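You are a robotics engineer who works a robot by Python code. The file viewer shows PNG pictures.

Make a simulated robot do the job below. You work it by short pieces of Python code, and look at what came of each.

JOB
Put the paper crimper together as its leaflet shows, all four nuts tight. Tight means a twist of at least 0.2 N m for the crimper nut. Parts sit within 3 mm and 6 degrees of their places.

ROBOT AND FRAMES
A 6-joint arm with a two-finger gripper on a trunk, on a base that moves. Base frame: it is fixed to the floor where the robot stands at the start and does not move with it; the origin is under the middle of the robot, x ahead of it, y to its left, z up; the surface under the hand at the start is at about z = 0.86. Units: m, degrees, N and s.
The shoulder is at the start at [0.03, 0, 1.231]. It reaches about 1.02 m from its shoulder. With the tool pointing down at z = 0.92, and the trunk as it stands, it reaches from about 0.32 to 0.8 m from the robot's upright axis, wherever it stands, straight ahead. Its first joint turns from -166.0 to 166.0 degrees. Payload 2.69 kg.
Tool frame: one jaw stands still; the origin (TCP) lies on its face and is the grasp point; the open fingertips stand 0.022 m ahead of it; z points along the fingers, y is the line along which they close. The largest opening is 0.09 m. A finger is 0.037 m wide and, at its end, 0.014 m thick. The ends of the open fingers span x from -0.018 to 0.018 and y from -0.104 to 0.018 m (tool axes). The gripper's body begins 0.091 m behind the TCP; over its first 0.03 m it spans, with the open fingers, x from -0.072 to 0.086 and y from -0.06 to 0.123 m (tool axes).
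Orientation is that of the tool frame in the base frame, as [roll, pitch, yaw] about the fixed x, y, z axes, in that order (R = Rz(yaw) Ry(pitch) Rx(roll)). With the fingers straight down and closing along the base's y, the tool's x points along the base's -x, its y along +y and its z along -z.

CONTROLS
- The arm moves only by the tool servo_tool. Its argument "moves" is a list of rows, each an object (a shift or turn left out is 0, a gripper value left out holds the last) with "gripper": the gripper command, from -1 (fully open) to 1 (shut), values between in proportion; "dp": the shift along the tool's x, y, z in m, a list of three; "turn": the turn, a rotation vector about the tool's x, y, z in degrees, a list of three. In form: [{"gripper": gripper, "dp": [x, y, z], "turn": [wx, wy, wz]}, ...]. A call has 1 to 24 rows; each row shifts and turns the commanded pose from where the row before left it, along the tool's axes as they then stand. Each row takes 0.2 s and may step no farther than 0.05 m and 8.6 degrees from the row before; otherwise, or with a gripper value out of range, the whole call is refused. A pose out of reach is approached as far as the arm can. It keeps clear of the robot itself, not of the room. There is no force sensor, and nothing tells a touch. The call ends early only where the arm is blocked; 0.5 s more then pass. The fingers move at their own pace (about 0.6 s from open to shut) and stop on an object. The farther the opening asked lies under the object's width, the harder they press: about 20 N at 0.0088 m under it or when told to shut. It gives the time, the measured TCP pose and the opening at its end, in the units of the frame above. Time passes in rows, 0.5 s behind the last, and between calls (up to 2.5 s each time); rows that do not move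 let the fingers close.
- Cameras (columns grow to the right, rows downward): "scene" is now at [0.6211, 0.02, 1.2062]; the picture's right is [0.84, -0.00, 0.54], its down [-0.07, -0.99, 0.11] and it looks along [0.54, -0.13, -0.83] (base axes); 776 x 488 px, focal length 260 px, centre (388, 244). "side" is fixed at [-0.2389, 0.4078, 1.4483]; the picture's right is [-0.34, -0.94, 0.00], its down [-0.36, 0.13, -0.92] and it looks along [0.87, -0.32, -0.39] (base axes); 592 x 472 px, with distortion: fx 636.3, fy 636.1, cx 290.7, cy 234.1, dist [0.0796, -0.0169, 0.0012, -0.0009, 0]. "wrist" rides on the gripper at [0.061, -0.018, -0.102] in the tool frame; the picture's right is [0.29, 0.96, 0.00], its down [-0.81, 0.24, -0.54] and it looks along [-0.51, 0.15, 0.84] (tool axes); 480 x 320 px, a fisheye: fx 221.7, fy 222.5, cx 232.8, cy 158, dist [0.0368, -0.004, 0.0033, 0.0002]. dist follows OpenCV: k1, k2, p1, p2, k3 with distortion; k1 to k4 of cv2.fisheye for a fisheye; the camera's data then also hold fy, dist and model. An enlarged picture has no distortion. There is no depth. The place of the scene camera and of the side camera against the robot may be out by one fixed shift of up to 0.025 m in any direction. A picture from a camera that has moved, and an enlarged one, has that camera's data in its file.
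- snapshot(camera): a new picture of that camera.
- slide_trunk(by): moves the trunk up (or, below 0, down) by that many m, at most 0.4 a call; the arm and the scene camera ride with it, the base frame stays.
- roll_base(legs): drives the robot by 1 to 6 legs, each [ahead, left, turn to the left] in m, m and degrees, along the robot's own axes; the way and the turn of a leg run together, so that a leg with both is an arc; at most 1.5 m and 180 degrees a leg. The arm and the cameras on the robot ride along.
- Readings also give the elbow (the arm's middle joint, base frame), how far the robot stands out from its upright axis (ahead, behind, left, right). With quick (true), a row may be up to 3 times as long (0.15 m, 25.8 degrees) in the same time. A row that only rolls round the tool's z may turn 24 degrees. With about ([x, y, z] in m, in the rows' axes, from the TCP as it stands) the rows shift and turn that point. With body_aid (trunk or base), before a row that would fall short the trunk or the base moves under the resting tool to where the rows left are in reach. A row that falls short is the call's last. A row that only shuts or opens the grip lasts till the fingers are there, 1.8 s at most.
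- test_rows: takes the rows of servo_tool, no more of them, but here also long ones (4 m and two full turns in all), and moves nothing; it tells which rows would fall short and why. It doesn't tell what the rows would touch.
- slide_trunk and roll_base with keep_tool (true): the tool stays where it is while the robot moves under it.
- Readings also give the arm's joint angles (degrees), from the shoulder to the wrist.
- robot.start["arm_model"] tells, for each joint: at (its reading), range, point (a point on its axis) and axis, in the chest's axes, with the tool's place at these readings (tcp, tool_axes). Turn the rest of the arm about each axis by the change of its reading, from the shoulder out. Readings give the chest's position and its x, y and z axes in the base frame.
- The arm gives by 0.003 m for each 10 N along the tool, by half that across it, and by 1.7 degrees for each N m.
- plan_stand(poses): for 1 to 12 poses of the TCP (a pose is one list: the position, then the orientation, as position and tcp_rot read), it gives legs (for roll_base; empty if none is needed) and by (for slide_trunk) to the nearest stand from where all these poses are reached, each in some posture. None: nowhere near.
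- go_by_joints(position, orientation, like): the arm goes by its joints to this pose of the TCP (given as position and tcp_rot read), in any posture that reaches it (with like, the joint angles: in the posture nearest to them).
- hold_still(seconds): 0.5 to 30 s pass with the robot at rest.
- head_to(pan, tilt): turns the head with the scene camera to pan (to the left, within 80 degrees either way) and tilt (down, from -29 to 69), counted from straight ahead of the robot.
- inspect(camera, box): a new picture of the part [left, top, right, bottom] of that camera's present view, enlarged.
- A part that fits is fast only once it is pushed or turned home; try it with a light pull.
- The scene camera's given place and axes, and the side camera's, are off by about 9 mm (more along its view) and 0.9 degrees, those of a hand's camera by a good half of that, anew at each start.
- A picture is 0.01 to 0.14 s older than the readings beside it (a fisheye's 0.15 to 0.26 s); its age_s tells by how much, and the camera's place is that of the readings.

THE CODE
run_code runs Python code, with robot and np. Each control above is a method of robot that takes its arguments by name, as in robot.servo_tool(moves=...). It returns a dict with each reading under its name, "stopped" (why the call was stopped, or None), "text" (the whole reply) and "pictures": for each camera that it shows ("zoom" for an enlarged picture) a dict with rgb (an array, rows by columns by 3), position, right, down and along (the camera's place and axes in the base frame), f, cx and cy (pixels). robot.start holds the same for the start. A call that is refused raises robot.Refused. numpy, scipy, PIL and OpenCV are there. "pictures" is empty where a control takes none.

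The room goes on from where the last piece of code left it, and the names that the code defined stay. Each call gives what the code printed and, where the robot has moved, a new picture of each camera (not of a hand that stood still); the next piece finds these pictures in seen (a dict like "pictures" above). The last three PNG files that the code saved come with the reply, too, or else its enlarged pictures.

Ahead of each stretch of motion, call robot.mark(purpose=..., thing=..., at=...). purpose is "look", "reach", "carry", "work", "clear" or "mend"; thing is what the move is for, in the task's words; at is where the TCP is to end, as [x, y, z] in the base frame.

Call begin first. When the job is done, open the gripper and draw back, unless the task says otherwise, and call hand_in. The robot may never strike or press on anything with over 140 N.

Request:
begin()

```text
The code runs in /workdir/runs/start0.
t: 0.0
position: [0.5496, -0.0775, 1.1521]
tcp_rot: [180.0, -0.1, 180.0]
opening: 0.0896
joint angles: [8.5, 23.8, 0.0, 103.2, 0.0, 52.9, -8.5]
elbow: [0.2268, -0.0286, 1.5861]
trunk travel left (down, up): [-0.3, 0.24]
robot x, y, heading: [0.003, 0.0003, 0.1]
stands out: [0.633, 0.27, 0.27, 0.27]
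chest position: [0.0037, -0.0012, 1.2312]
chest axes: [[1.0, 0.0, -0.0029], [0.0, 1.0, 0.0004], [0.0029, -0.0004, 1.0]]
head pan, tilt: [-32.7, 7.7]
at 0 s; pictures: scene, wrist, side
```

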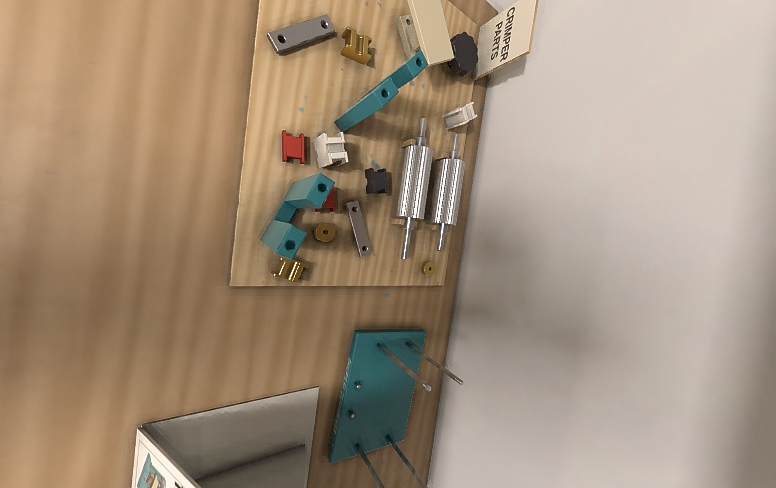

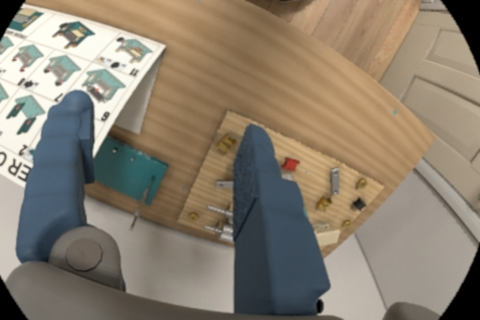

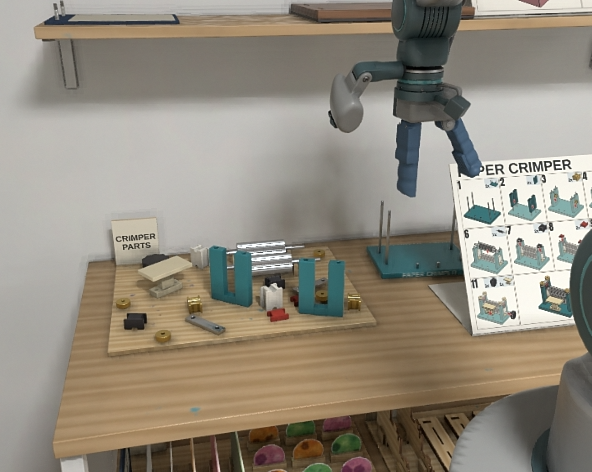

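```python
print(robot.start.keys())
for k,v in robot.start.items():
    if k not in('pictures',): print(k, v)
for k,v in robot.start['pictures'].items():
    print(k,{a:b for a,b in v.items() if a!='rgb'})
r=robot.inspect(camera='side',box=[440,145,592,345])
print(r['text'])
r=robot.inspect(camera='side',box=[100,200,390,370])
```

```text
dict_keys(['stopped', 'text', 't', 'position', 'tcp_rot', 'opening', 'joint angles', 'elbow', 'trunk travel left (down, up)', 'robot x, y, heading', 'stands out', 'chest position', 'chest axes', 'head pan, tilt', 'pictures', 'arm_model'])
stopped None
text t: 0.0
position: [0.5496, -0.0775, 1.1521]
tcp_rot: [180.0, -0.1, 180.0]
opening: 0.0896
joint angles: [8.5, 23.8, 0.0, 103.2, 0.0, 52.9, -8.5]
elbow: [0.2268, -0.0286, 1.5861]
trunk travel left (down, up): [-0.3, 0.24]
robot x, y, heading: [0.003, 0.0003, 0.1]
stands out: [0.633, 0.27, 0.27, 0.27]
chest position: [0.0037, -0.0012, 1.2312]
chest axes: [[1.0, 0.0, -0.0029], [0.0, 1.0, 0.0004], [0.0029, -0.0004, 1.0]]
head pan, tilt: [-32.7, 7.7]
t 0.0
position [0.5496, -0.0775, 1.1521]
tcp_rot [180.0, -0.1, 180.0]
opening 0.0896
joint angles [8.5, 23.8, 0.0, 103.2, 0.0, 52.9, -8.5]
elbow [0.2268, -0.0286, 1.5861]
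trunk travel left (down, up) [-0.3, 0.24]
robot x, y, heading [0.003, 0.0003, 0.1]
stands out [0.633, 0.27, 0.27, 0.27]
chest position [0.0037, -0.0012, 1.2312]
chest axes [[1.0, 0.0, -0.0029], [0.0, 1.0, 0.0004], [0.0029, -0.0004, 1.0]]
head pan, tilt [-32.7, 7.7]
arm_model {'at': [8.49, 23.8, 0.0, 103.19, 0.01, 52.9, -8.5], 'range': [[-164.0, 164.0], [-84.0, 118.0], [0.0, 0.0], [2.0, 147.0], [-164.0, 164.0], [-115.0, 115.0], [-172.0, 172.0]], 'point': [[0.0269, 0.0004, -0.1724], [0.0264, 0.0005, 0.0008], [0.0747, -0.0067, 0.1122], [0.2231, -0.0289, 0.3565], [0.3413, -0.0466, 0.3163], [0.5429, -0.0767, 0.1637], [0.5432, -0.0767, 0.0937]], 'axis': [[0.0029, -0.0004, -1.0], [0.1477, 0.989, 0.0], [0.0, 0.0, 0.0], [0.1477, 0.989, 0.0], [0.7917, -0.1182, -0.5994], [0.1478, 0.989, 0.0002], [0.0047, -0.0005, -1.0]], 'slides': [False, False, False, False, False, False, False], 'tcp': [0.544, -0.0768, -0.0743], 'tool_axes': [[-1.0, 0.0, -0.0047], [0.0, 1.0, -0.0005], [0.0047, -0.0005, -1.0]]}
scene {'position': array([0.6211, 0.02  , 1.2062]), 'right': array([ 8.417e-01, -1.000e-04,  5.399e-01]), 'down': array([-0.0721, -0.9911,  0.1121]), 'along': array([ 0.5351, -0.1333, -0.8342]), 'f': 260.0, 'cx': 388.0, 'cy': 244.0, 'age_s': 0.03}
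wrist {'position': array([ 0.49  , -0.097 ,  1.2553]), 'right': array([-0.2889,  0.9574,  0.001 ]), 'down': array([0.8094, 0.2438, 0.5342]), 'along': array([ 0.5112,  0.1551, -0.8454]), 'f': 221.7, 'cx': 232.8, 'cy': 158.0, 'fy': 222.5, 'dist': array([ 0.0368, -0.004 ,  0.0033,  0.0002]), 'model': 'fisheye', 'age_s': 0.258}
side {'position': array([-0.2389,  0.4078,  1.4483]), 'right': array([-0.3419, -0.9397,  0.    ]), 'down': array([-0.3628,  0.132 , -0.9225]), 'along': array([ 0.8669, -0.3154, -0.3861]), 'f': 636.3, 'cx': 290.7, 'cy': 234.1, 'fy': 636.1, 'dist': array([ 0.0796, -0.0169,  0.0012, -0.0009,  0.    ]), 'model': 'radial', 'age_s': 0.039}
2.39 times; it has an f, cx and cy of its own
at 0 s; pictures: 002_zoom.png, 003_zoom.png
```

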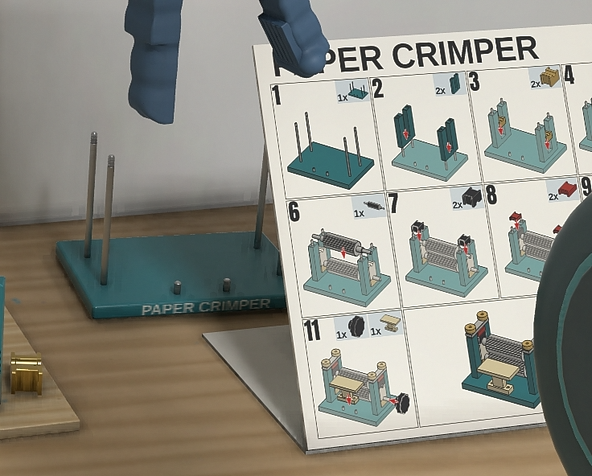

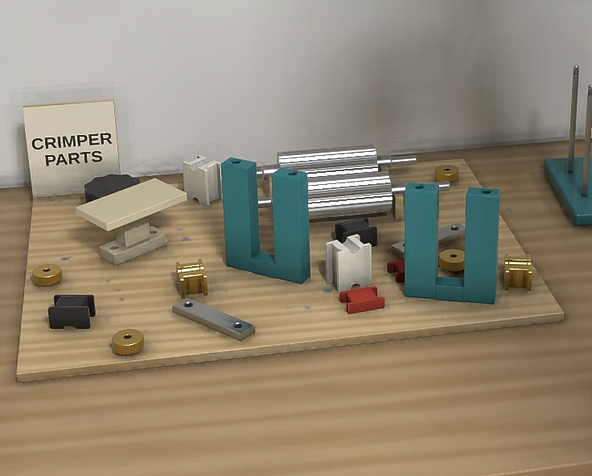

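```python
r=robot.inspect(camera='side',box=[455,165,535,230])
r=robot.inspect(camera='side',box=[515,155,592,225])
r=robot.inspect(camera='wrist',box=[0,0,180,200])
```

```text
at 0 s; pictures: 004_zoom.png, 005_zoom.png, 006_zoom.png
```

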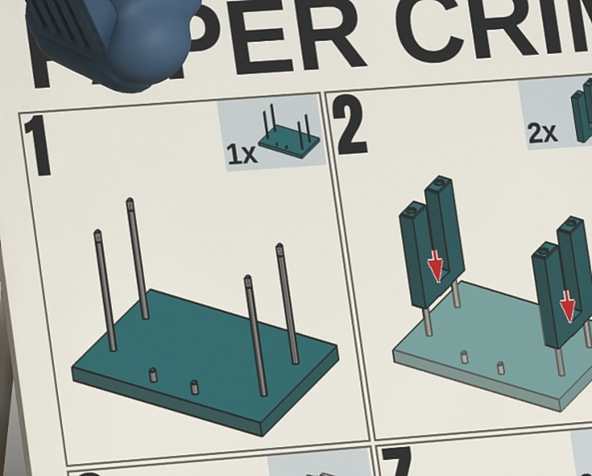

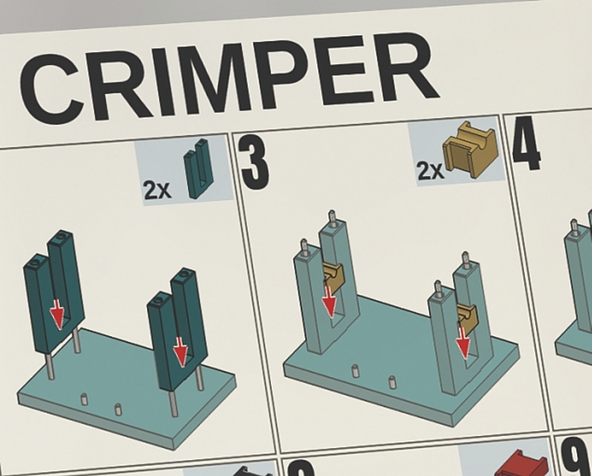

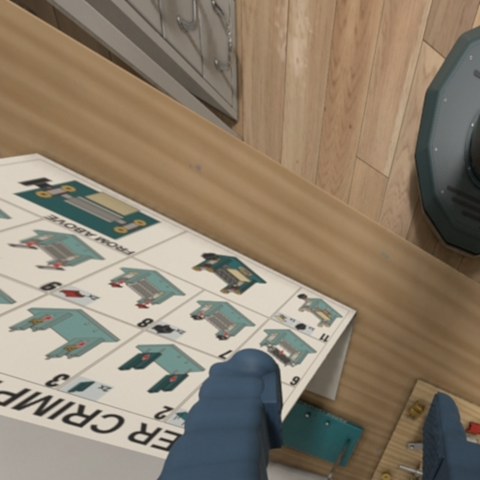

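```python
r=robot.inspect(camera='side',box=[460,220,540,285])
r=robot.inspect(camera='side',box=[515,215,592,280])
r=robot.inspect(camera='side',box=[465,270,592,340])
```

```text
at 0 s; pictures: 007_zoom.png, 008_zoom.png, 009_zoom.png
```

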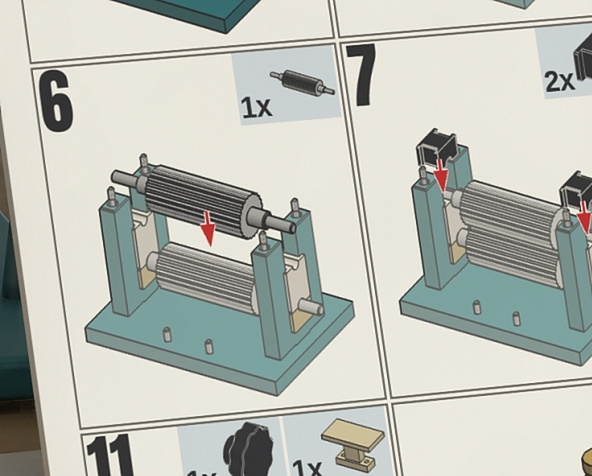

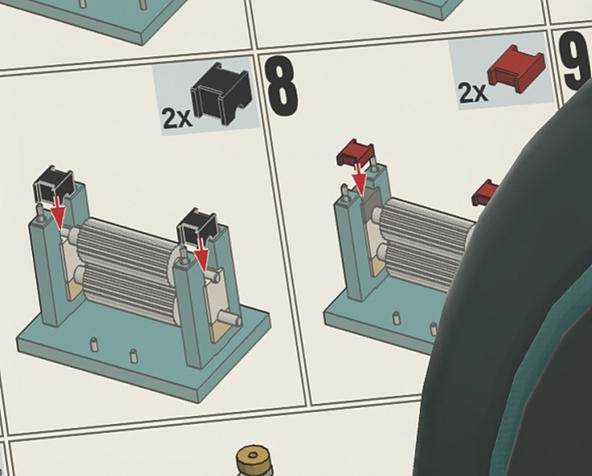

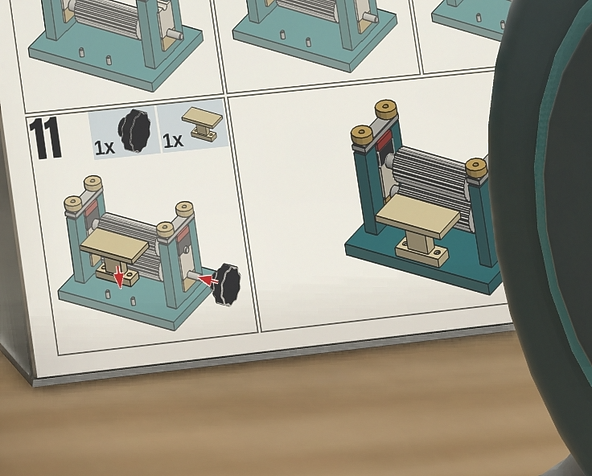

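```python
r=robot.inspect(camera='wrist',box=[0,0,70,80])
r=robot.inspect(camera='wrist',box=[0,40,70,130])
r=robot.inspect(camera='scene',box=[220,0,540,300])
```

```text
at 0 s; pictures: 010_zoom.png, 011_zoom.png, 012_zoom.png
```

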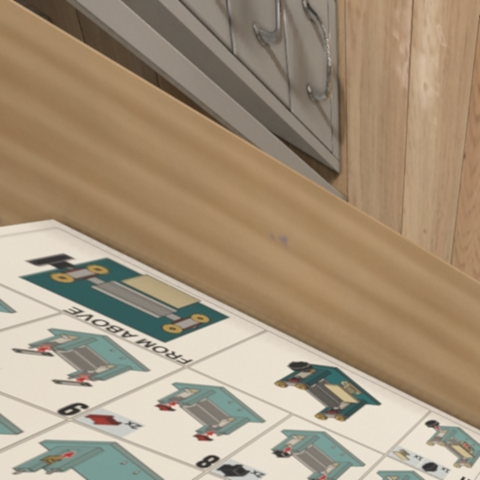

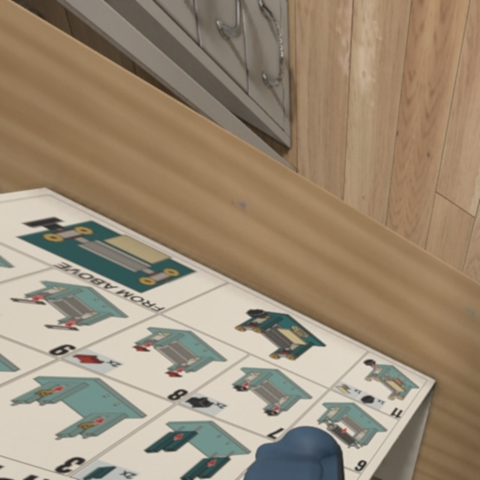

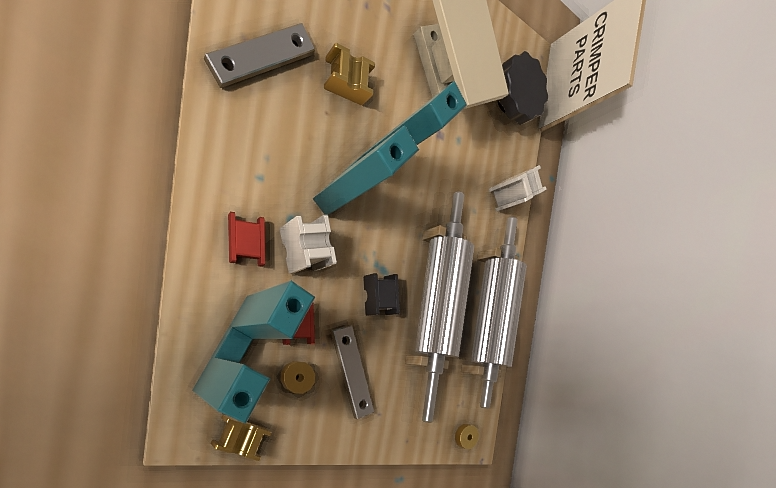

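```python
r=robot.inspect(camera='side',box=[300,0,520,210])
r=robot.inspect(camera='side',box=[355,190,475,290])
r=robot.inspect(camera='scene',box=[310,310,490,488])
```

```text
at 0 s; pictures: 013_zoom.png, 014_zoom.png, 015_zoom.png
```

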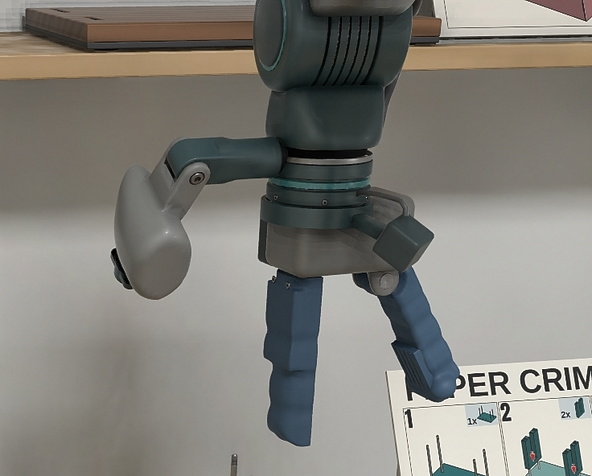

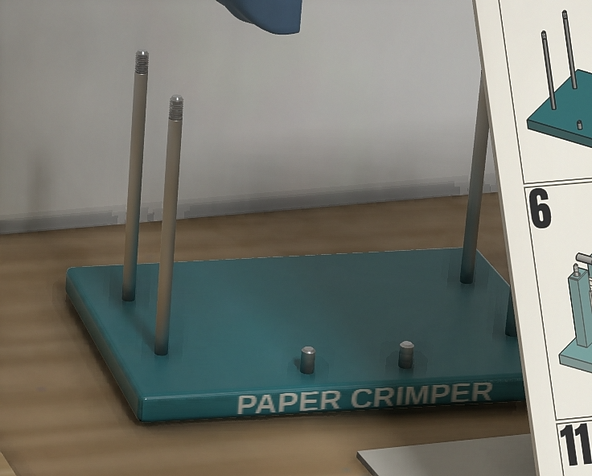

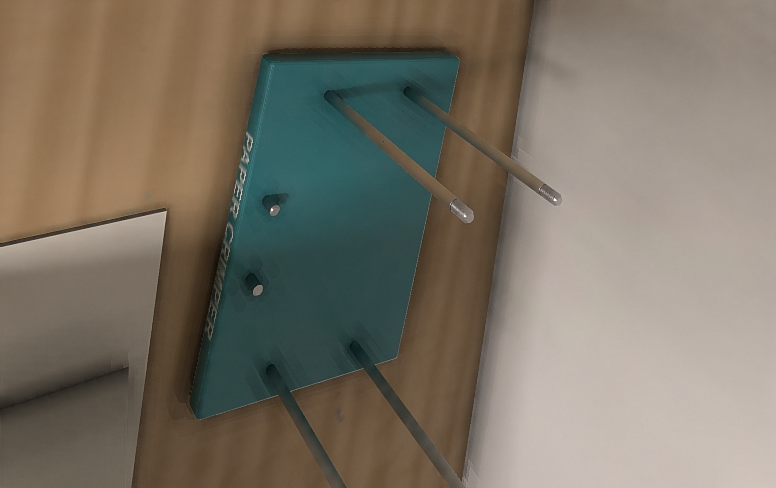

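```python
import cv2, pickle, os
from PIL import Image, ImageDraw
from scipy.spatial.transform import Rotation as Rot
from scipy.optimize import least_squares
np.set_printoptions(precision=4,suppress=True,linewidth=160)
r=robot.inspect(camera='scene',box=[310,310,490,488])
print({a:b for a,b in r['pictures']['zoom'].items() if a!='rgb'}, r['pictures']['zoom']['rgb'].shape)
print(r.keys())
print(os.listdir('.'))
import inspect as _i
print([m for m in dir(robot) if not m.startswith('_')])
def Rc(p): return np.array([p['right'],p['down'],p['along']]).T
def orth(R):
    u,s,vt=np.linalg.svd(R); return u@vt
def ray(p,uv):
    uv=np.array(uv,float).reshape(-1,1,2)
    K=np.array([[p['f'],0,p['cx']],[0,p.get('fy',p['f']),p['cy']],[0,0,1]],float)
    m=p.get('model')
    if m=='fisheye': n=cv2.fisheye.undistortPoints(uv,K,np.array(p['dist'],float))
    elif m=='radial': n=cv2.undistortPoints(uv,K,np.array(p['dist'],float))
    else: n=cv2.undistortPoints(uv,K,None)
    n=n.reshape(-1,2); d=np.c_[n,np.ones(len(n))]@orth(Rc(p)).T
    d/=np.linalg.norm(d,axis=1)[:,None]
    return d if len(d)>1 else d[0]
def proj(p,X):
    X=np.array(X,float).reshape(-1,3); c=(X-p['position'])@orth(Rc(p))
    K=np.array([[p['f'],0,p['cx']],[0,p.get('fy',p['f']),p['cy']],[0,0,1]],float)
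    m=p.get('model')
    if m=='fisheye':
        r_=np.hypot(c[:,0],c[:,1]); th=np.arctan2(r_,c[:,2]); k=p['dist']
        td=th*(1+k[0]*th**2+k[1]*th**4+k[2]*th**6+k[3]*th**8)
        uv=c[:,:2]/np.maximum(r_,1e-12)[:,None]*td[:,None]*[K[0,0],K[1,1]]+K[:2,2]
    elif m=='radial': uv=cv2.projectPoints(c,np.zeros(3),np.zeros(3),K,np.array(p['dist'],float))[0].reshape(-1,2)
    else: uv=c[:,:2]/c[:,2:]*[K[0,0],K[1,1]]+K[:2,2]
    return uv if len(uv)>1 else uv[0]
def onz(p,uv,z):
    d=ray(p,uv); o=np.array(p['position'])
    if d.ndim==1: return o+d*(z-o[2])/d[2]
    return o+d*((z-o[2])/d[:,2])[:,None]
def tri(obs):
    A=np.zeros((3,3));b=np.zeros(3);L=[]
    for p,uv in obs:
        d=ray(p,uv);o=np.array(p['position']);M=np.eye(3)-np.outer(d,d);A+=M;b+=M@o;L.append((M,o))
    X=np.linalg.solve(A,b); return X,np.array([np.linalg.norm(M@(X-o)) for M,o in L])
S0=robot.start['pictures']
zs=r['pictures']['zoom']
zd=robot.inspect(camera='side',box=[355,190,475,290])['pictures']['zoom']
for n,a,b in [('FLtip',(468,216),(177,98)),('BLtip',(558,201),(143,53)),('FLbase',(331,95),(161,351)),('BLbase',(409,91),(128,298)),('BRbase',(356,346),(467,280)),('peg1',(275,210),(308,350)),('peg2',(258,290),(406,345)),('cornerFL',(265,55),(141,400)),('cornerBL',(459,56),(68,267))]:
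    print(n,*tri([(zs,a),(zd,b)]))
```

```text
{'position': array([0.6211, 0.02  , 1.2062]), 'right': array([ 0.8417, -0.0001,  0.5399]), 'down': array([-0.0721, -0.9911,  0.1121]), 'along': array([ 0.5351, -0.1333, -0.8342]), 'f': 712.9, 'cx': 355.1, 'cy': -180.9, 'age_s': 0.03} (488, 776, 3)
dict_keys(['stopped', 'text', '2.74 times; it has an f, cx and cy of its own', 'pictures'])
['now.json', '.link', '.new', '.mark', '.shown', 'printed.txt', 'pics']
['Refused', 'start']
FLtip [ 0.8062 -0.1815  1.0038] [0.0004 0.0004]
BLtip [ 0.8594 -0.194   1.0047] [0.0011 0.0011]
FLbase [ 0.8116 -0.1849  0.8843] [0.0006 0.0006]
BLbase [ 0.8657 -0.1975  0.8848] [0.0013 0.0013]
BRbase [ 0.8265 -0.348   0.8868] [0.0002 0.0002]
peg1 [ 0.7707 -0.2323  0.8952] [0.0002 0.0002]
peg2 [ 0.76   -0.2735  0.8956] [0.0001 0.0001]
cornerFL [ 0.7717 -0.1527  0.8841] [0.001 0.001]
cornerBL [ 0.904  -0.1858  0.8857] [0.0006 0.0006]
at 0 s; pictures: 016_zoom.png, 017_zoom.png
```

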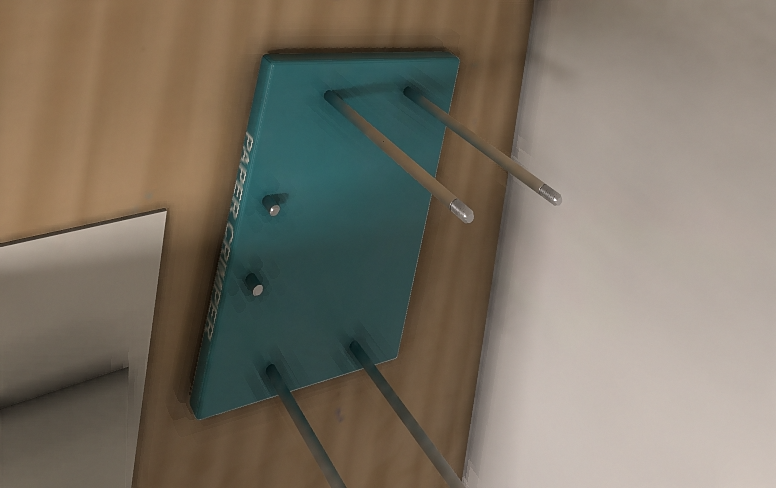

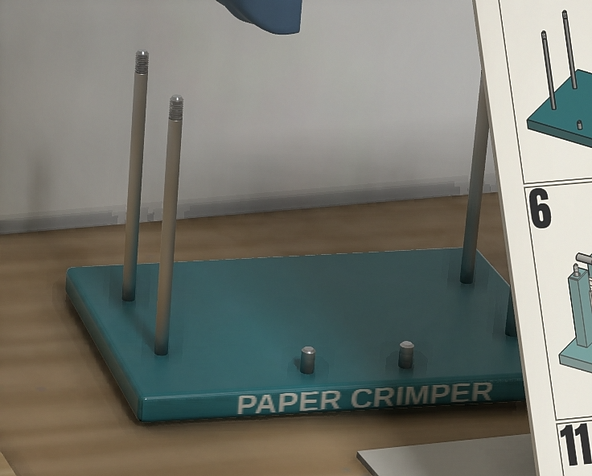

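```python
sd=S0['side'];sc=S0['scene'];wr=S0['wrist']
for n,uv in [('edgeL',(57,443)),('edgeM',(300,408)),('edgeR',(560,362)),('backL',(88,262)),('backM',(380,237)),('leafFL',(473,335)),('leafFR',(580,325)),('leafBL',(430,285))]:
    print(n,onz(sd,uv,0.865))
for n,a,b in [('boardFR',(231,286),(377,322)),('boardBR',(444,285),(326,244)),('leafBL',(319,387),(430,285)),('leafTopL',(137,431),(452,163))]:
    print(n,*tri([(sc,a),(sd,b)]))
print('leaf top L wrist', *tri([(wr,(166,45)),(sd,(473,335))]))
zp=robot.inspect(camera='scene',box=[220,0,540,300])['pictures']['zoom']
zq=robot.inspect(camera='side',box=[100,200,390,370])['pictures']['zoom']
for n,a,b in [('frA hole1',(241,400),(486,190)),('frA hole2',(293,304),(420,187)),('frB hole1',(396,152),(292,172)),('frB hole2',(452,101),(237,160)),('strap1 h1',(228,64),(238,324)),('strap1 h2',(297,42),(188,303)),('nut',(299,377),(452,255)),('nut2',(470,437),(447,170)),('rollA end',(428,421),(448,186)),('rollB end',(486,407),(416,158))]:
    print(n,*tri([(zp,a),(zq,b)]))
```

```text
edgeL [0.5067 0.4638 0.865 ]
edgeM [0.4606 0.1391 0.865 ]
edgeR [ 0.4308 -0.291   0.865 ]
backL [1.0741 0.3901 0.865 ]
backM [ 0.9827 -0.2596  0.865 ]
leafFL [ 0.5438 -0.2092  0.865 ]
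leafFR [ 0.5111 -0.404   0.865 ]
leafBL [ 0.7301 -0.2393  0.865 ]
boardFR [ 0.6251 -0.0667  0.873 ] [0.0011 0.0011]
boardBR [ 0.9475 -0.1105  0.8835] [0.0033 0.0033]
leafBL [ 0.7209 -0.2314  0.8698] [0.0019 0.0019]
leafTopL [ 0.5749 -0.0947  1.1385] [0.0615 0.0615]
leaf top L wrist [ 0.5387 -0.2019  0.8695] [0.0026 0.0026]
frA hole1 [ 0.6683 -0.0101  0.9808] [0.0005 0.0005]
frA hole2 [0.6976 0.039  0.9786] [0.0004 0.0004]
frB hole1 [0.7646 0.1317 0.9779] [0.0006 0.0006]
frB hole2 [0.8061 0.1709 0.9782] [0.0002 0.0002]
strap1 h1 [0.6912 0.2033 0.8817] [0.0003 0.0003]
strap1 h2 [0.7405 0.2346 0.8807] [0.0003 0.0003]
nut [ 0.7317 -0.0077  0.8878] [0.0008 0.0008]
nut2 [ 0.9127 -0.078   0.8848] [0.0015 0.0015]
rollA end [ 0.8485 -0.0524  0.8986] [0.0014 0.0014]
rollB end [ 0.9188 -0.0452  0.9008] [0.0014 0.0014]
at 0 s; pictures: 018_zoom.png, 019_zoom.png
```

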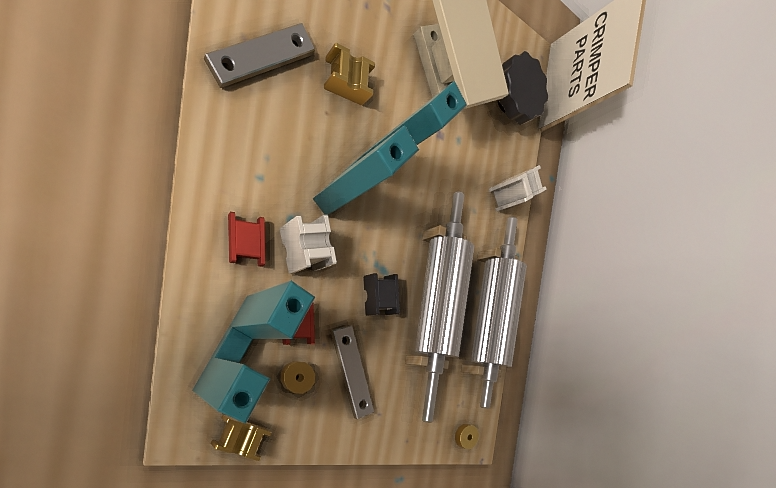

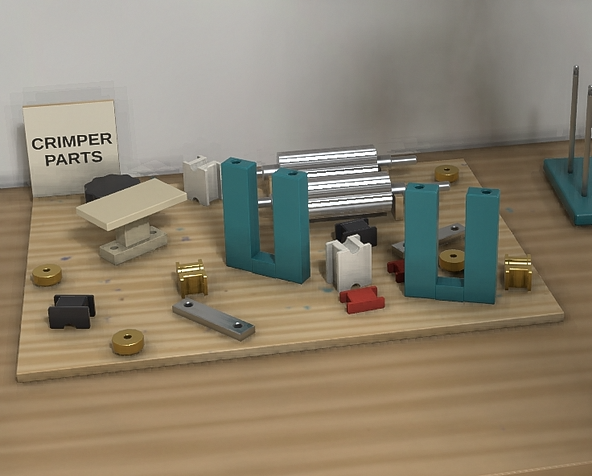

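```python
z1=robot.inspect(camera='side',box=[0,0,150,110])['pictures']['zoom']
z2=robot.inspect(camera='side',box=[240,0,592,120])['pictures']['zoom']
z3=robot.inspect(camera='side',box=[0,300,592,472])['pictures']['zoom']
```

```text
at 0 s; pictures: 020_zoom.png, 021_zoom.png, 022_zoom.png
```

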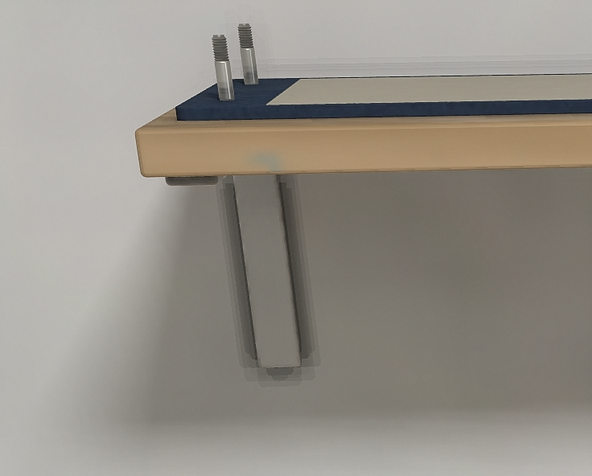

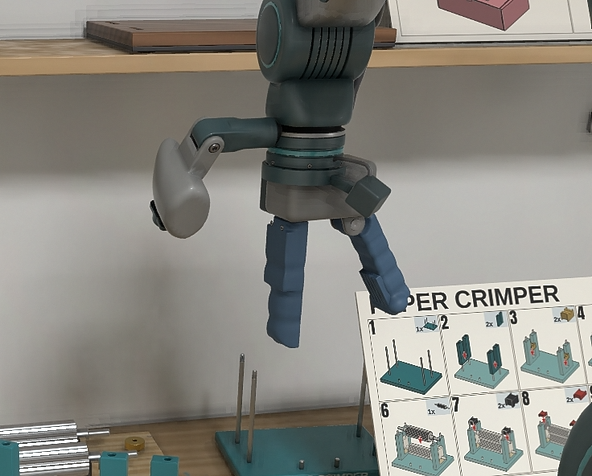

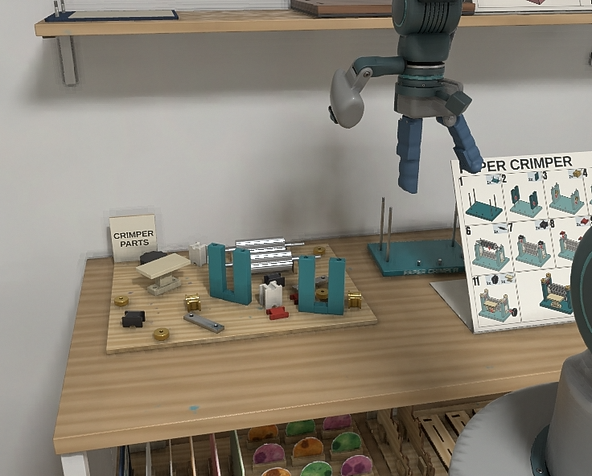

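```python
z4=robot.inspect(camera='side',box=[180,0,300,70])['pictures']['zoom']
def onplane(p,uv,P0,n):
    d=ray(p,uv);o=np.array(p['position']);return o+d*(np.dot(np.array(P0)-o,n)/np.dot(d,n))
nw=np.array([0.991,-0.134,0]);
for dw in (0,0.02,0.04):
    Pw=np.array([1.0741,0.3901,0.865])+nw*dw
    B=onplane(z2,(5,38),Pw,nw); print('back top',B,'bracket bottom',onplane(z1,(280,368),Pw,nw))
    for p,uv in [(z2,(5,54)),(z2,(250,52)),(z2,(585,42)),(z1,(136,131))]:
        F=onz(p,uv,B[2]); print('  front top',F, 'depth',(Pw-F)@nw)
    F=onz(z2,(5,54),B[2]); print('  front bottom',onplane(z2,(5,75),F,nw))
```

```text
back top [1.0276 0.046  1.3621] bracket bottom [1.0721 0.3754 1.2309]
  front top [0.8142 0.1074 1.3621] depth 0.21970782099702496
  front top [ 0.755  -0.1244  1.3621] depth 0.24730954317273585
  front top [ 0.75   -0.5322  1.3621] depth 0.19759635097332393
  front top [0.8135 0.4211 1.3621] depth 0.2624263780614301
  front bottom [0.8142 0.1079 1.3428]
back top [1.047  0.0404 1.3608] bracket bottom [1.0922 0.3749 1.2276]
  front top [0.8303 0.1028 1.3608] depth 0.22307884843961912
  front top [ 0.7702 -0.1326  1.3608] depth 0.25110407016348013
  front top [ 0.7652 -0.5466  1.3608] depth 0.20062811706460246
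  front top [0.8296 0.4213 1.3608] depth 0.2664528461138248
  front bottom [0.8304 0.1033 1.3412]
back top [1.0664 0.0349 1.3595] bracket bottom [1.1123 0.3744 1.2242]
  front top [0.8465 0.0981 1.3595] depth 0.22644987588221605
  front top [ 0.7855 -0.1408  1.3595] depth 0.2548985971542269
  front top [ 0.7804 -0.561   1.3595] depth 0.2036598831558838
  front top [0.8458 0.4215 1.3595] depth 0.27047931416622206
  front bottom [0.8466 0.0987 1.3396]
at 0 s; pictures: 023_zoom.png
```

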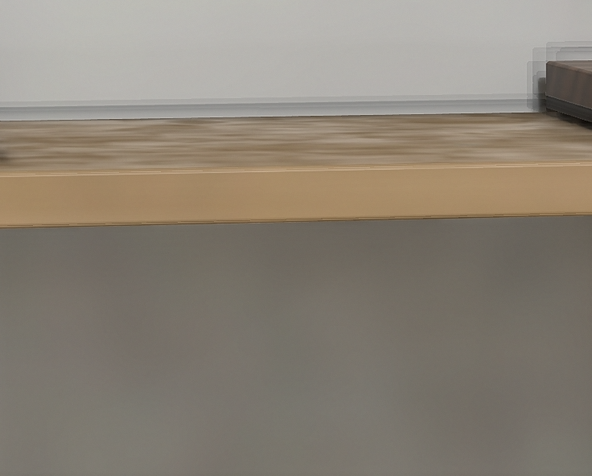

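```python
import time
def zoom(cam,box): return robot.inspect(camera=cam,box=[float(b) for b in box])['pictures']['zoom']
def mosaic(box=(0,0,776,488),s=3):
    # scene camera only: tiles of equal zoom composed to one pinhole picture
    l,t,r_,b=box; tw,th=776/s,488/s
    nx=max(1,int(np.ceil((r_-l)/tw-1e-6))); ny=max(1,int(np.ceil((b-t)/th-1e-6)))
    W,H=int((r_-l)*s),int((b-t)*s); out=np.zeros((H,W,3),np.uint8)
    f=260.*s; cx=(388-l)*s; cy=(244-t)*s; first=None
    for j in range(ny):
        for i in range(nx):
            x0=l+(i*(r_-l-tw)/(nx-1) if nx>1 else (r_-l-tw)/2); y0=t+(j*(b-t-th)/(ny-1) if ny>1 else (b-t-th)/2)
            x0=min(max(x0,0),776-tw); y0=min(max(y0,0),488-th)
            z=zoom('scene',[x0,y0,x0+tw,y0+th]); first=first or z
            k=f/z['f']; M=np.array([[k,0,cx-k*z['cx']],[0,k,cy-k*z['cy']]])
            w=cv2.warpAffine(z['rgb'],M,(W,H),flags=cv2.INTER_CUBIC,borderMode=cv2.BORDER_REPLICATE); m=cv2.warpAffine(np.ones((488,776),np.uint8),M,(W,H),flags=cv2.INTER_NEAREST)>0
            out[m]=w[m]
    p={k:first[k] for k in('position','right','down','along')}; p.update(f=f,cx=cx,cy=cy,rgb=out); return p
t0=time.time()
z=zoom('scene',[0,0,776/3,488/3]); print(z['f'],z['cx'],z['cy'])
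z=zoom('scene',[100,100,100+776/6,100+488/6]); print(z['f'],z['cx'],z['cy'])
z=zoom('wrist',[200,100,280,160]); print({a:b for a,b in z.items() if a!='rgb'},z['rgb'].shape)
z=zoom('side',[100,200,100+592/6,200+472/6]); print({a:b for a,b in z.items() if a!='rgb'},z['rgb'].shape)
print(time.time()-t0)
M0=mosaic((100,0,600,488),4); print(time.time()-t0)
def save(img,name): Image.fromarray(img).save(name)
save(M0['rgb'][0:1200,480:1760],'a.png')
```

```text
780.0 1163.8 731.9
1560.7 1728.4 864.3
{'position': array([ 0.49  , -0.097 ,  1.2553]), 'right': array([-0.2889,  0.9574,  0.001 ]), 'down': array([0.8094, 0.2438, 0.5342]), 'along': array([ 0.5112,  0.1551, -0.8454]), 'f': 1290.6, 'cx': 195.7, 'cy': 408.1, 'age_s': 0.258} (480, 480, 3)
{'position': array([-0.2389,  0.4078,  1.4483]), 'right': array([-0.3419, -0.9397,  0.    ]), 'down': array([-0.3628,  0.132 , -0.9225]), 'along': array([ 0.8669, -0.3154, -0.3861]), 'f': 3854.6, 'cx': 1147.2, 'cy': 206.5, 'age_s': 0.039} (476, 592, 3)
2.3151633739471436
15.929520845413208
at 0 s; pictures: a.png
```

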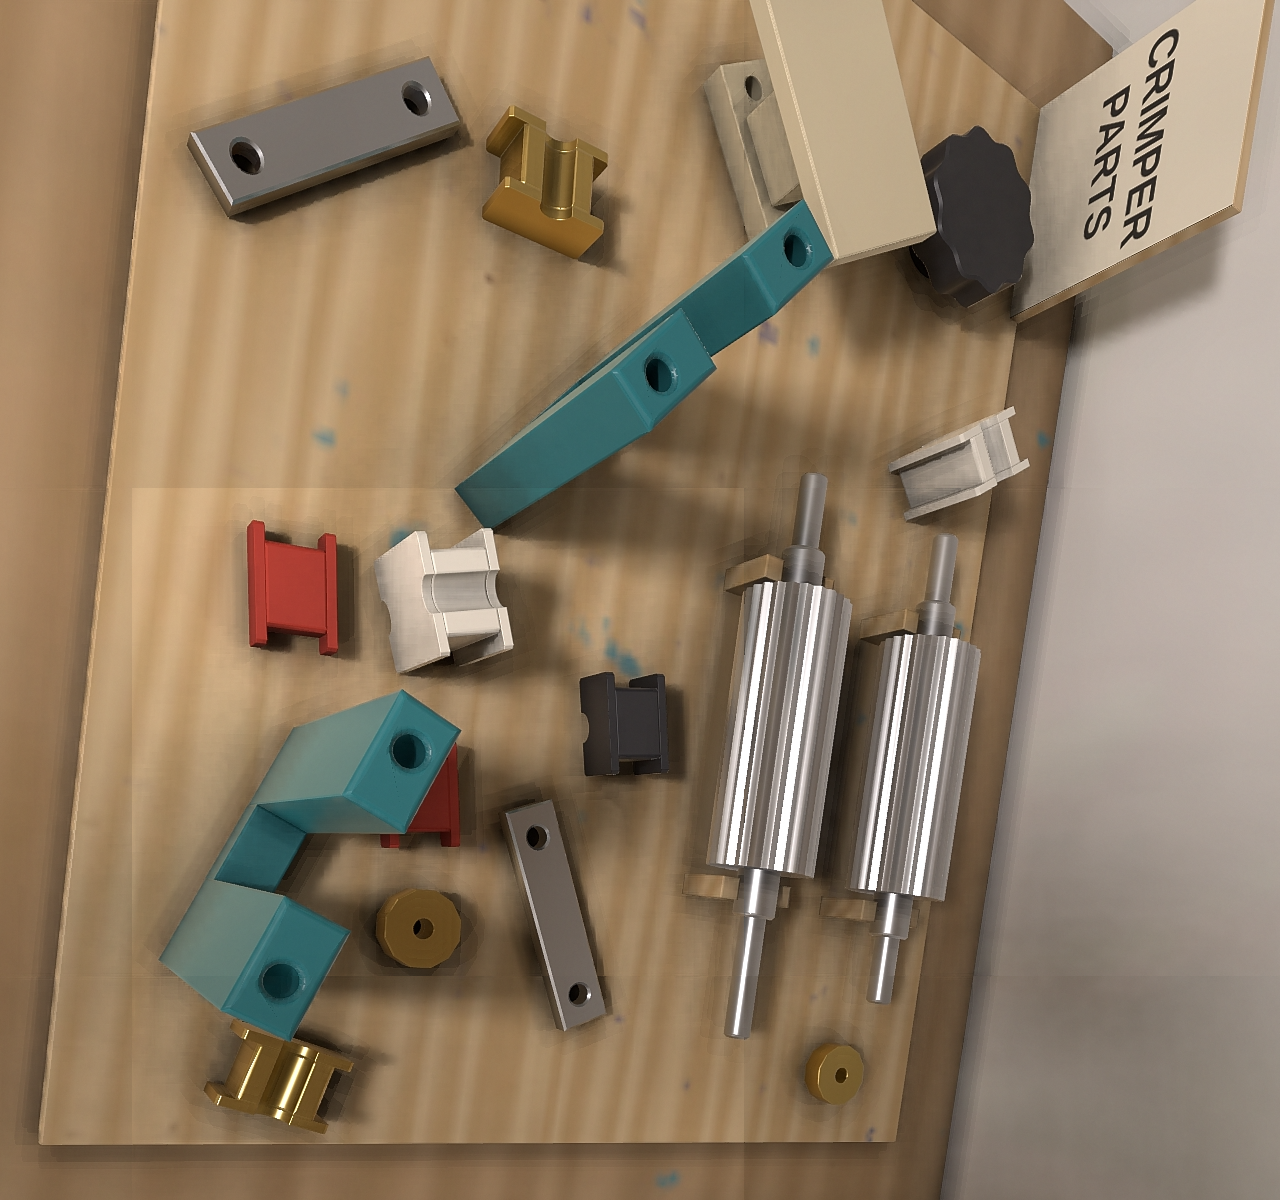

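```python
V={}
V['s0']=dict(scene=M0,pos=np.array(robot.start['position']),rot=np.array(robot.start['tcp_rot']),head=robot.start['head pan, tilt'])
robot.mark(purpose='look',thing='shelf and wall above the crimper',at=[0.5496,-0.0775,1.1521])
r=robot.head_to(pan=-75,tilt=25)
print(r['text']); print(r['pictures'].keys())
p=robot.snapshot(camera='scene')['pictures']['scene']; print({a:b for a,b in p.items() if a!='rgb'})
```

```text
t: 1.5
position: [0.5499, -0.0779, 1.1518]
tcp_rot: [180.0, -0.1, 180.0]
opening: 0.0896
joint angles: [8.5, 23.9, 0.0, 103.1, 0.0, 53.0, -8.6]
elbow: [0.2266, -0.0287, 1.5851]
trunk travel left (down, up): [-0.3, 0.24]
robot x, y, heading: [0.003, 0.0003, 0.1]
stands out: [0.647, 0.27, 0.27, 0.27]
chest position: [0.0037, -0.0012, 1.2312]
chest axes: [[1.0, 0.0, -0.0029], [0.0, 1.0, 0.0004], [0.0029, -0.0004, 1.0]]
head pan, tilt: [-74.9, 25.1]
dict_keys([])
{'position': array([ 0.6732, -0.0197,  1.2822]), 'right': array([ 0.262 , -0.0007,  0.9651]), 'down': array([-0.4087, -0.906 ,  0.1103]), 'along': array([ 0.8743, -0.4233, -0.2376]), 'f': 260.0, 'cx': 388.0, 'cy': 244.0, 'age_s': 0.018}
at 1 s; pictures: scene, wrist, side
```

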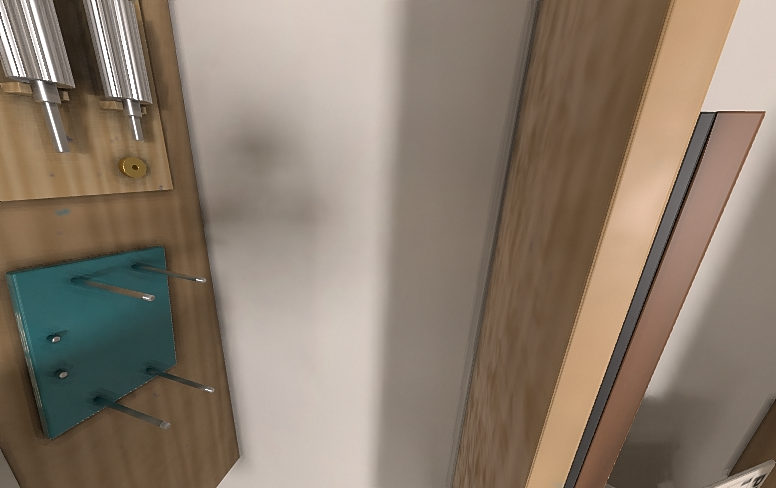

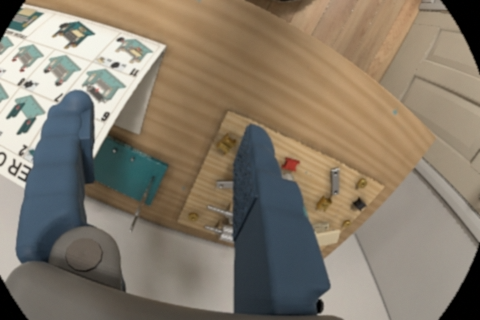

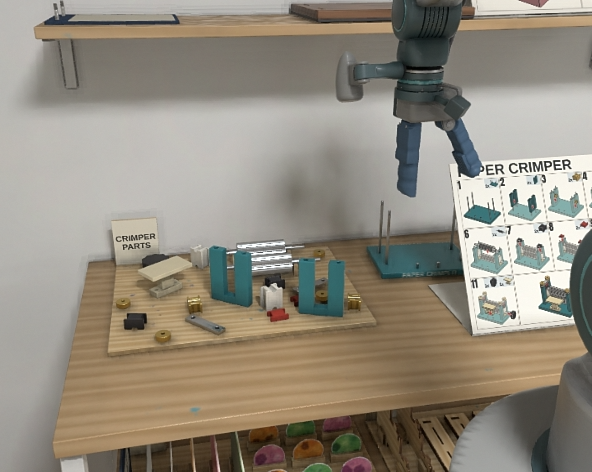

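```python
def keep(name,r,box,s):
    V[name]=dict(scene=mosaic(box,s),pos=np.array(r['position']),rot=np.array(r['tcp_rot']),head=r['head pan, tilt']); return V[name]['scene']
M1=keep('s1',r,(0,0,260,488),4)
p1=p
def line2(pa,a1,a2,pb,b1,b2):
    na=np.cross(ray(pa,a1),ray(pa,a2)); nb=np.cross(ray(pb,b1),ray(pb,b2))
    d=np.cross(na,nb); d/=np.linalg.norm(d)
    out=[]
    for y in (0.2,0,-0.2,-0.35):
        out.append(np.linalg.solve(np.array([na,nb,[0,1,0]]),[na@pa['position'],nb@pb['position'],y]))
    return d,np.array(out)
print('front bottom',*line2(p1,(668,5),(527,485),sd,(100,37),(385,30)),sep='\n')
print('front top',*line2(p1,(738,5),(565,485),sd,(100,25),(385,19)),sep='\n')
print('table back',*line2(p1,(172,5),(239,455),sd,(90,262),(378,238)),sep='\n')
for uv in [(172,5),(239,455)]: print(onz(p1,uv,0.865))
save(M1['rgb'][500:1900],'a.png')
```

```text
front bottom
[ 0.1205  0.9927 -0.0053]
[[ 0.8333  0.2     1.3442]
 [ 0.809   0.      1.3453]
 [ 0.7847 -0.2     1.3464]
 [ 0.7665 -0.35    1.3472]]
front top
[ 0.1222  0.9925 -0.0058]
[[ 0.8311  0.2     1.3621]
 [ 0.8065  0.      1.3632]
 [ 0.7819 -0.2     1.3644]
 [ 0.7634 -0.35    1.3653]]
table back
[-0.1833 -0.9829  0.0173]
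[[ 1.0731  0.2     0.8527]
 [ 1.0358  0.      0.8562]
 [ 0.9985 -0.2     0.8597]
 [ 0.9705 -0.35    0.8624]]
[1.0507 0.1303 0.865 ]
[ 0.9067 -0.7088  0.865 ]
at 1 s; pictures: a.png
```

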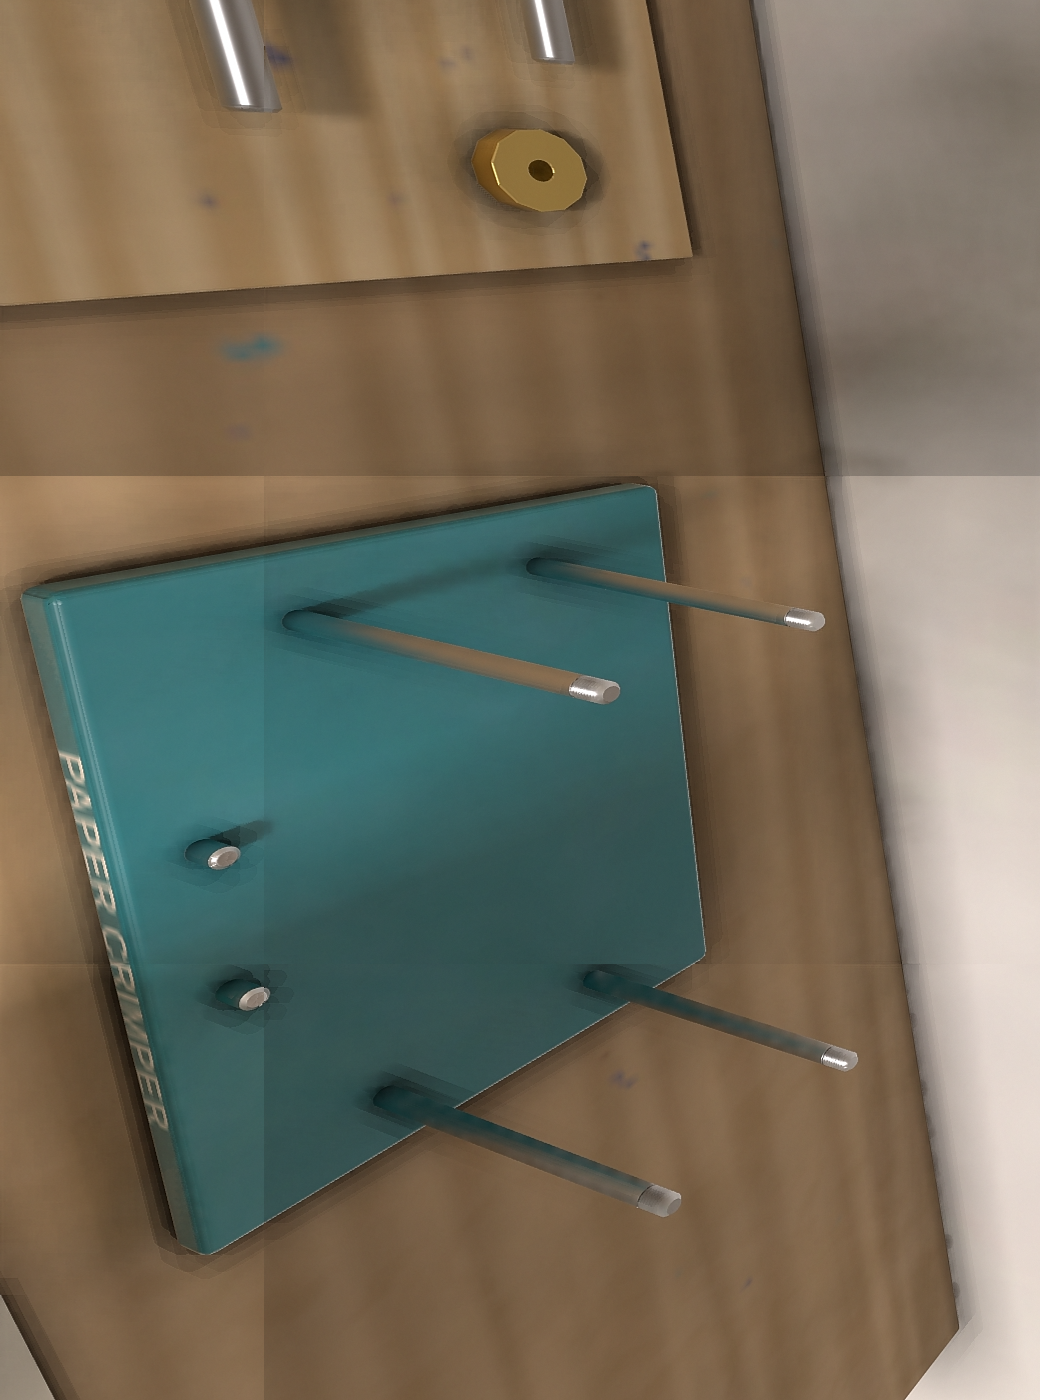

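```python
za=zoom('wrist',[0,20,20,200]); print(za['f'],za['cx'],za['cy'])
zb=zoom('wrist',[0,60,10,140]); print(zb['f'],zb['cx'],zb['cy'])
save(np.hstack([cv2.resize(np.rot90(z['rgb'],2),None,fx=1.6,fy=1.6,interpolation=cv2.INTER_CUBIC) for z in (za,zb)]),'a.png')
```

```text
196.9 422.2 422.2
769.0 1485.8 571.0
at 1 s; pictures: a.png
```

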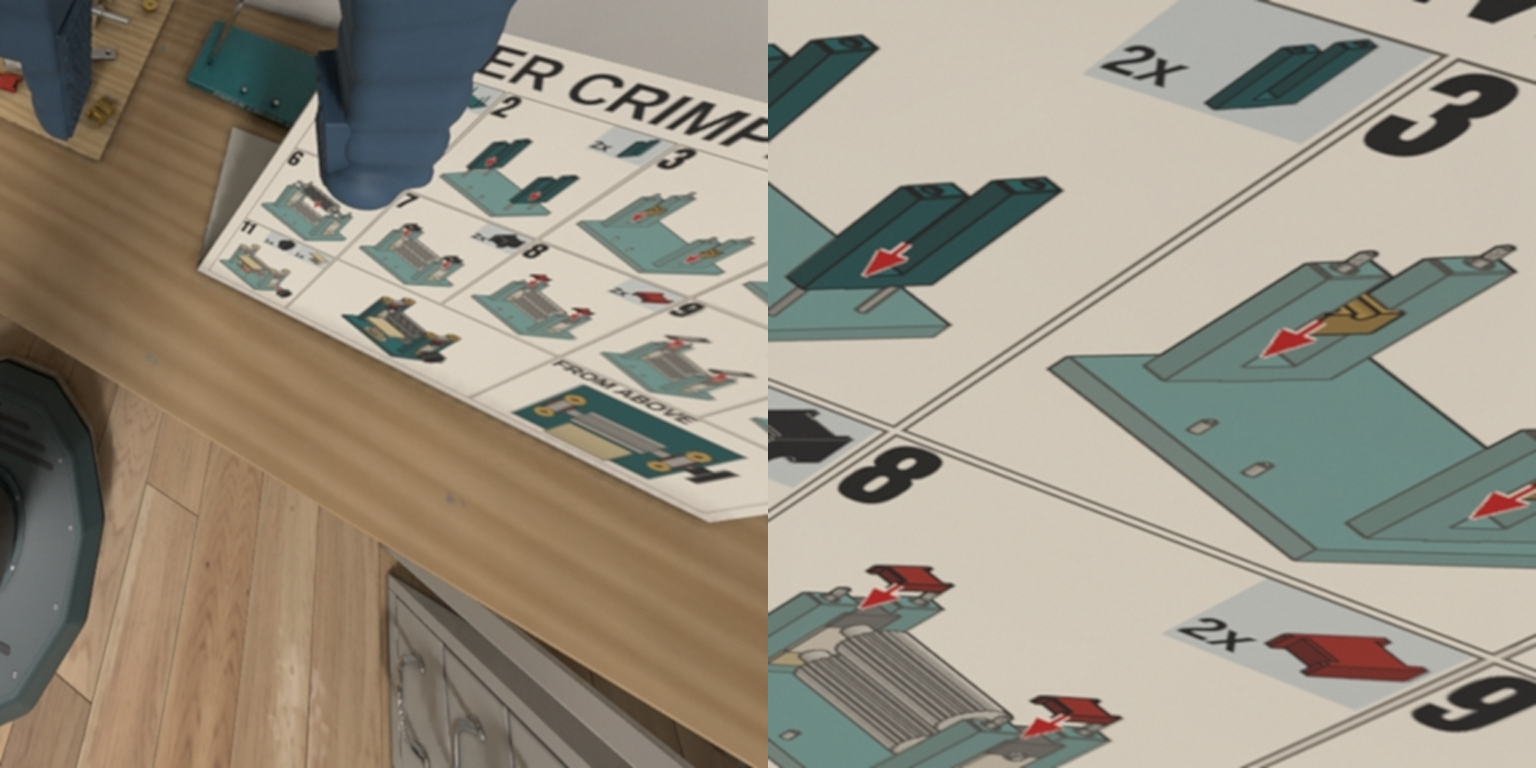

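```python
robot.mark(purpose='look',thing='crimper parts on the board',at=[0.5496,-0.0775,1.1521])
r=robot.head_to(pan=-35,tilt=-25)
print(r['head pan, tilt'],r['position'],r['tcp_rot'],r['stands out'])
M2=keep('s2',r,(180,60,520,488),4)
print({a:b for a,b in M2.items() if a!='rgb'})
save(M2['rgb'],'a.png')
```

```text
[-35.0, -25.1] [0.5499, -0.0779, 1.1519] [180.0, -0.1, 180.0] [0.63, 0.27, 0.27, 0.27]
{'position': array([0.6114, 0.0886, 1.2292]), 'right': array([ 0.8203, -0.0003,  0.572 ]), 'down': array([ 0.2424, -0.9056, -0.3481]), 'along': array([ 0.5181,  0.4242, -0.7427]), 'f': 1040.0, 'cx': 832, 'cy': 736}
at 3 s; pictures: scene, wrist, side, a.png
```

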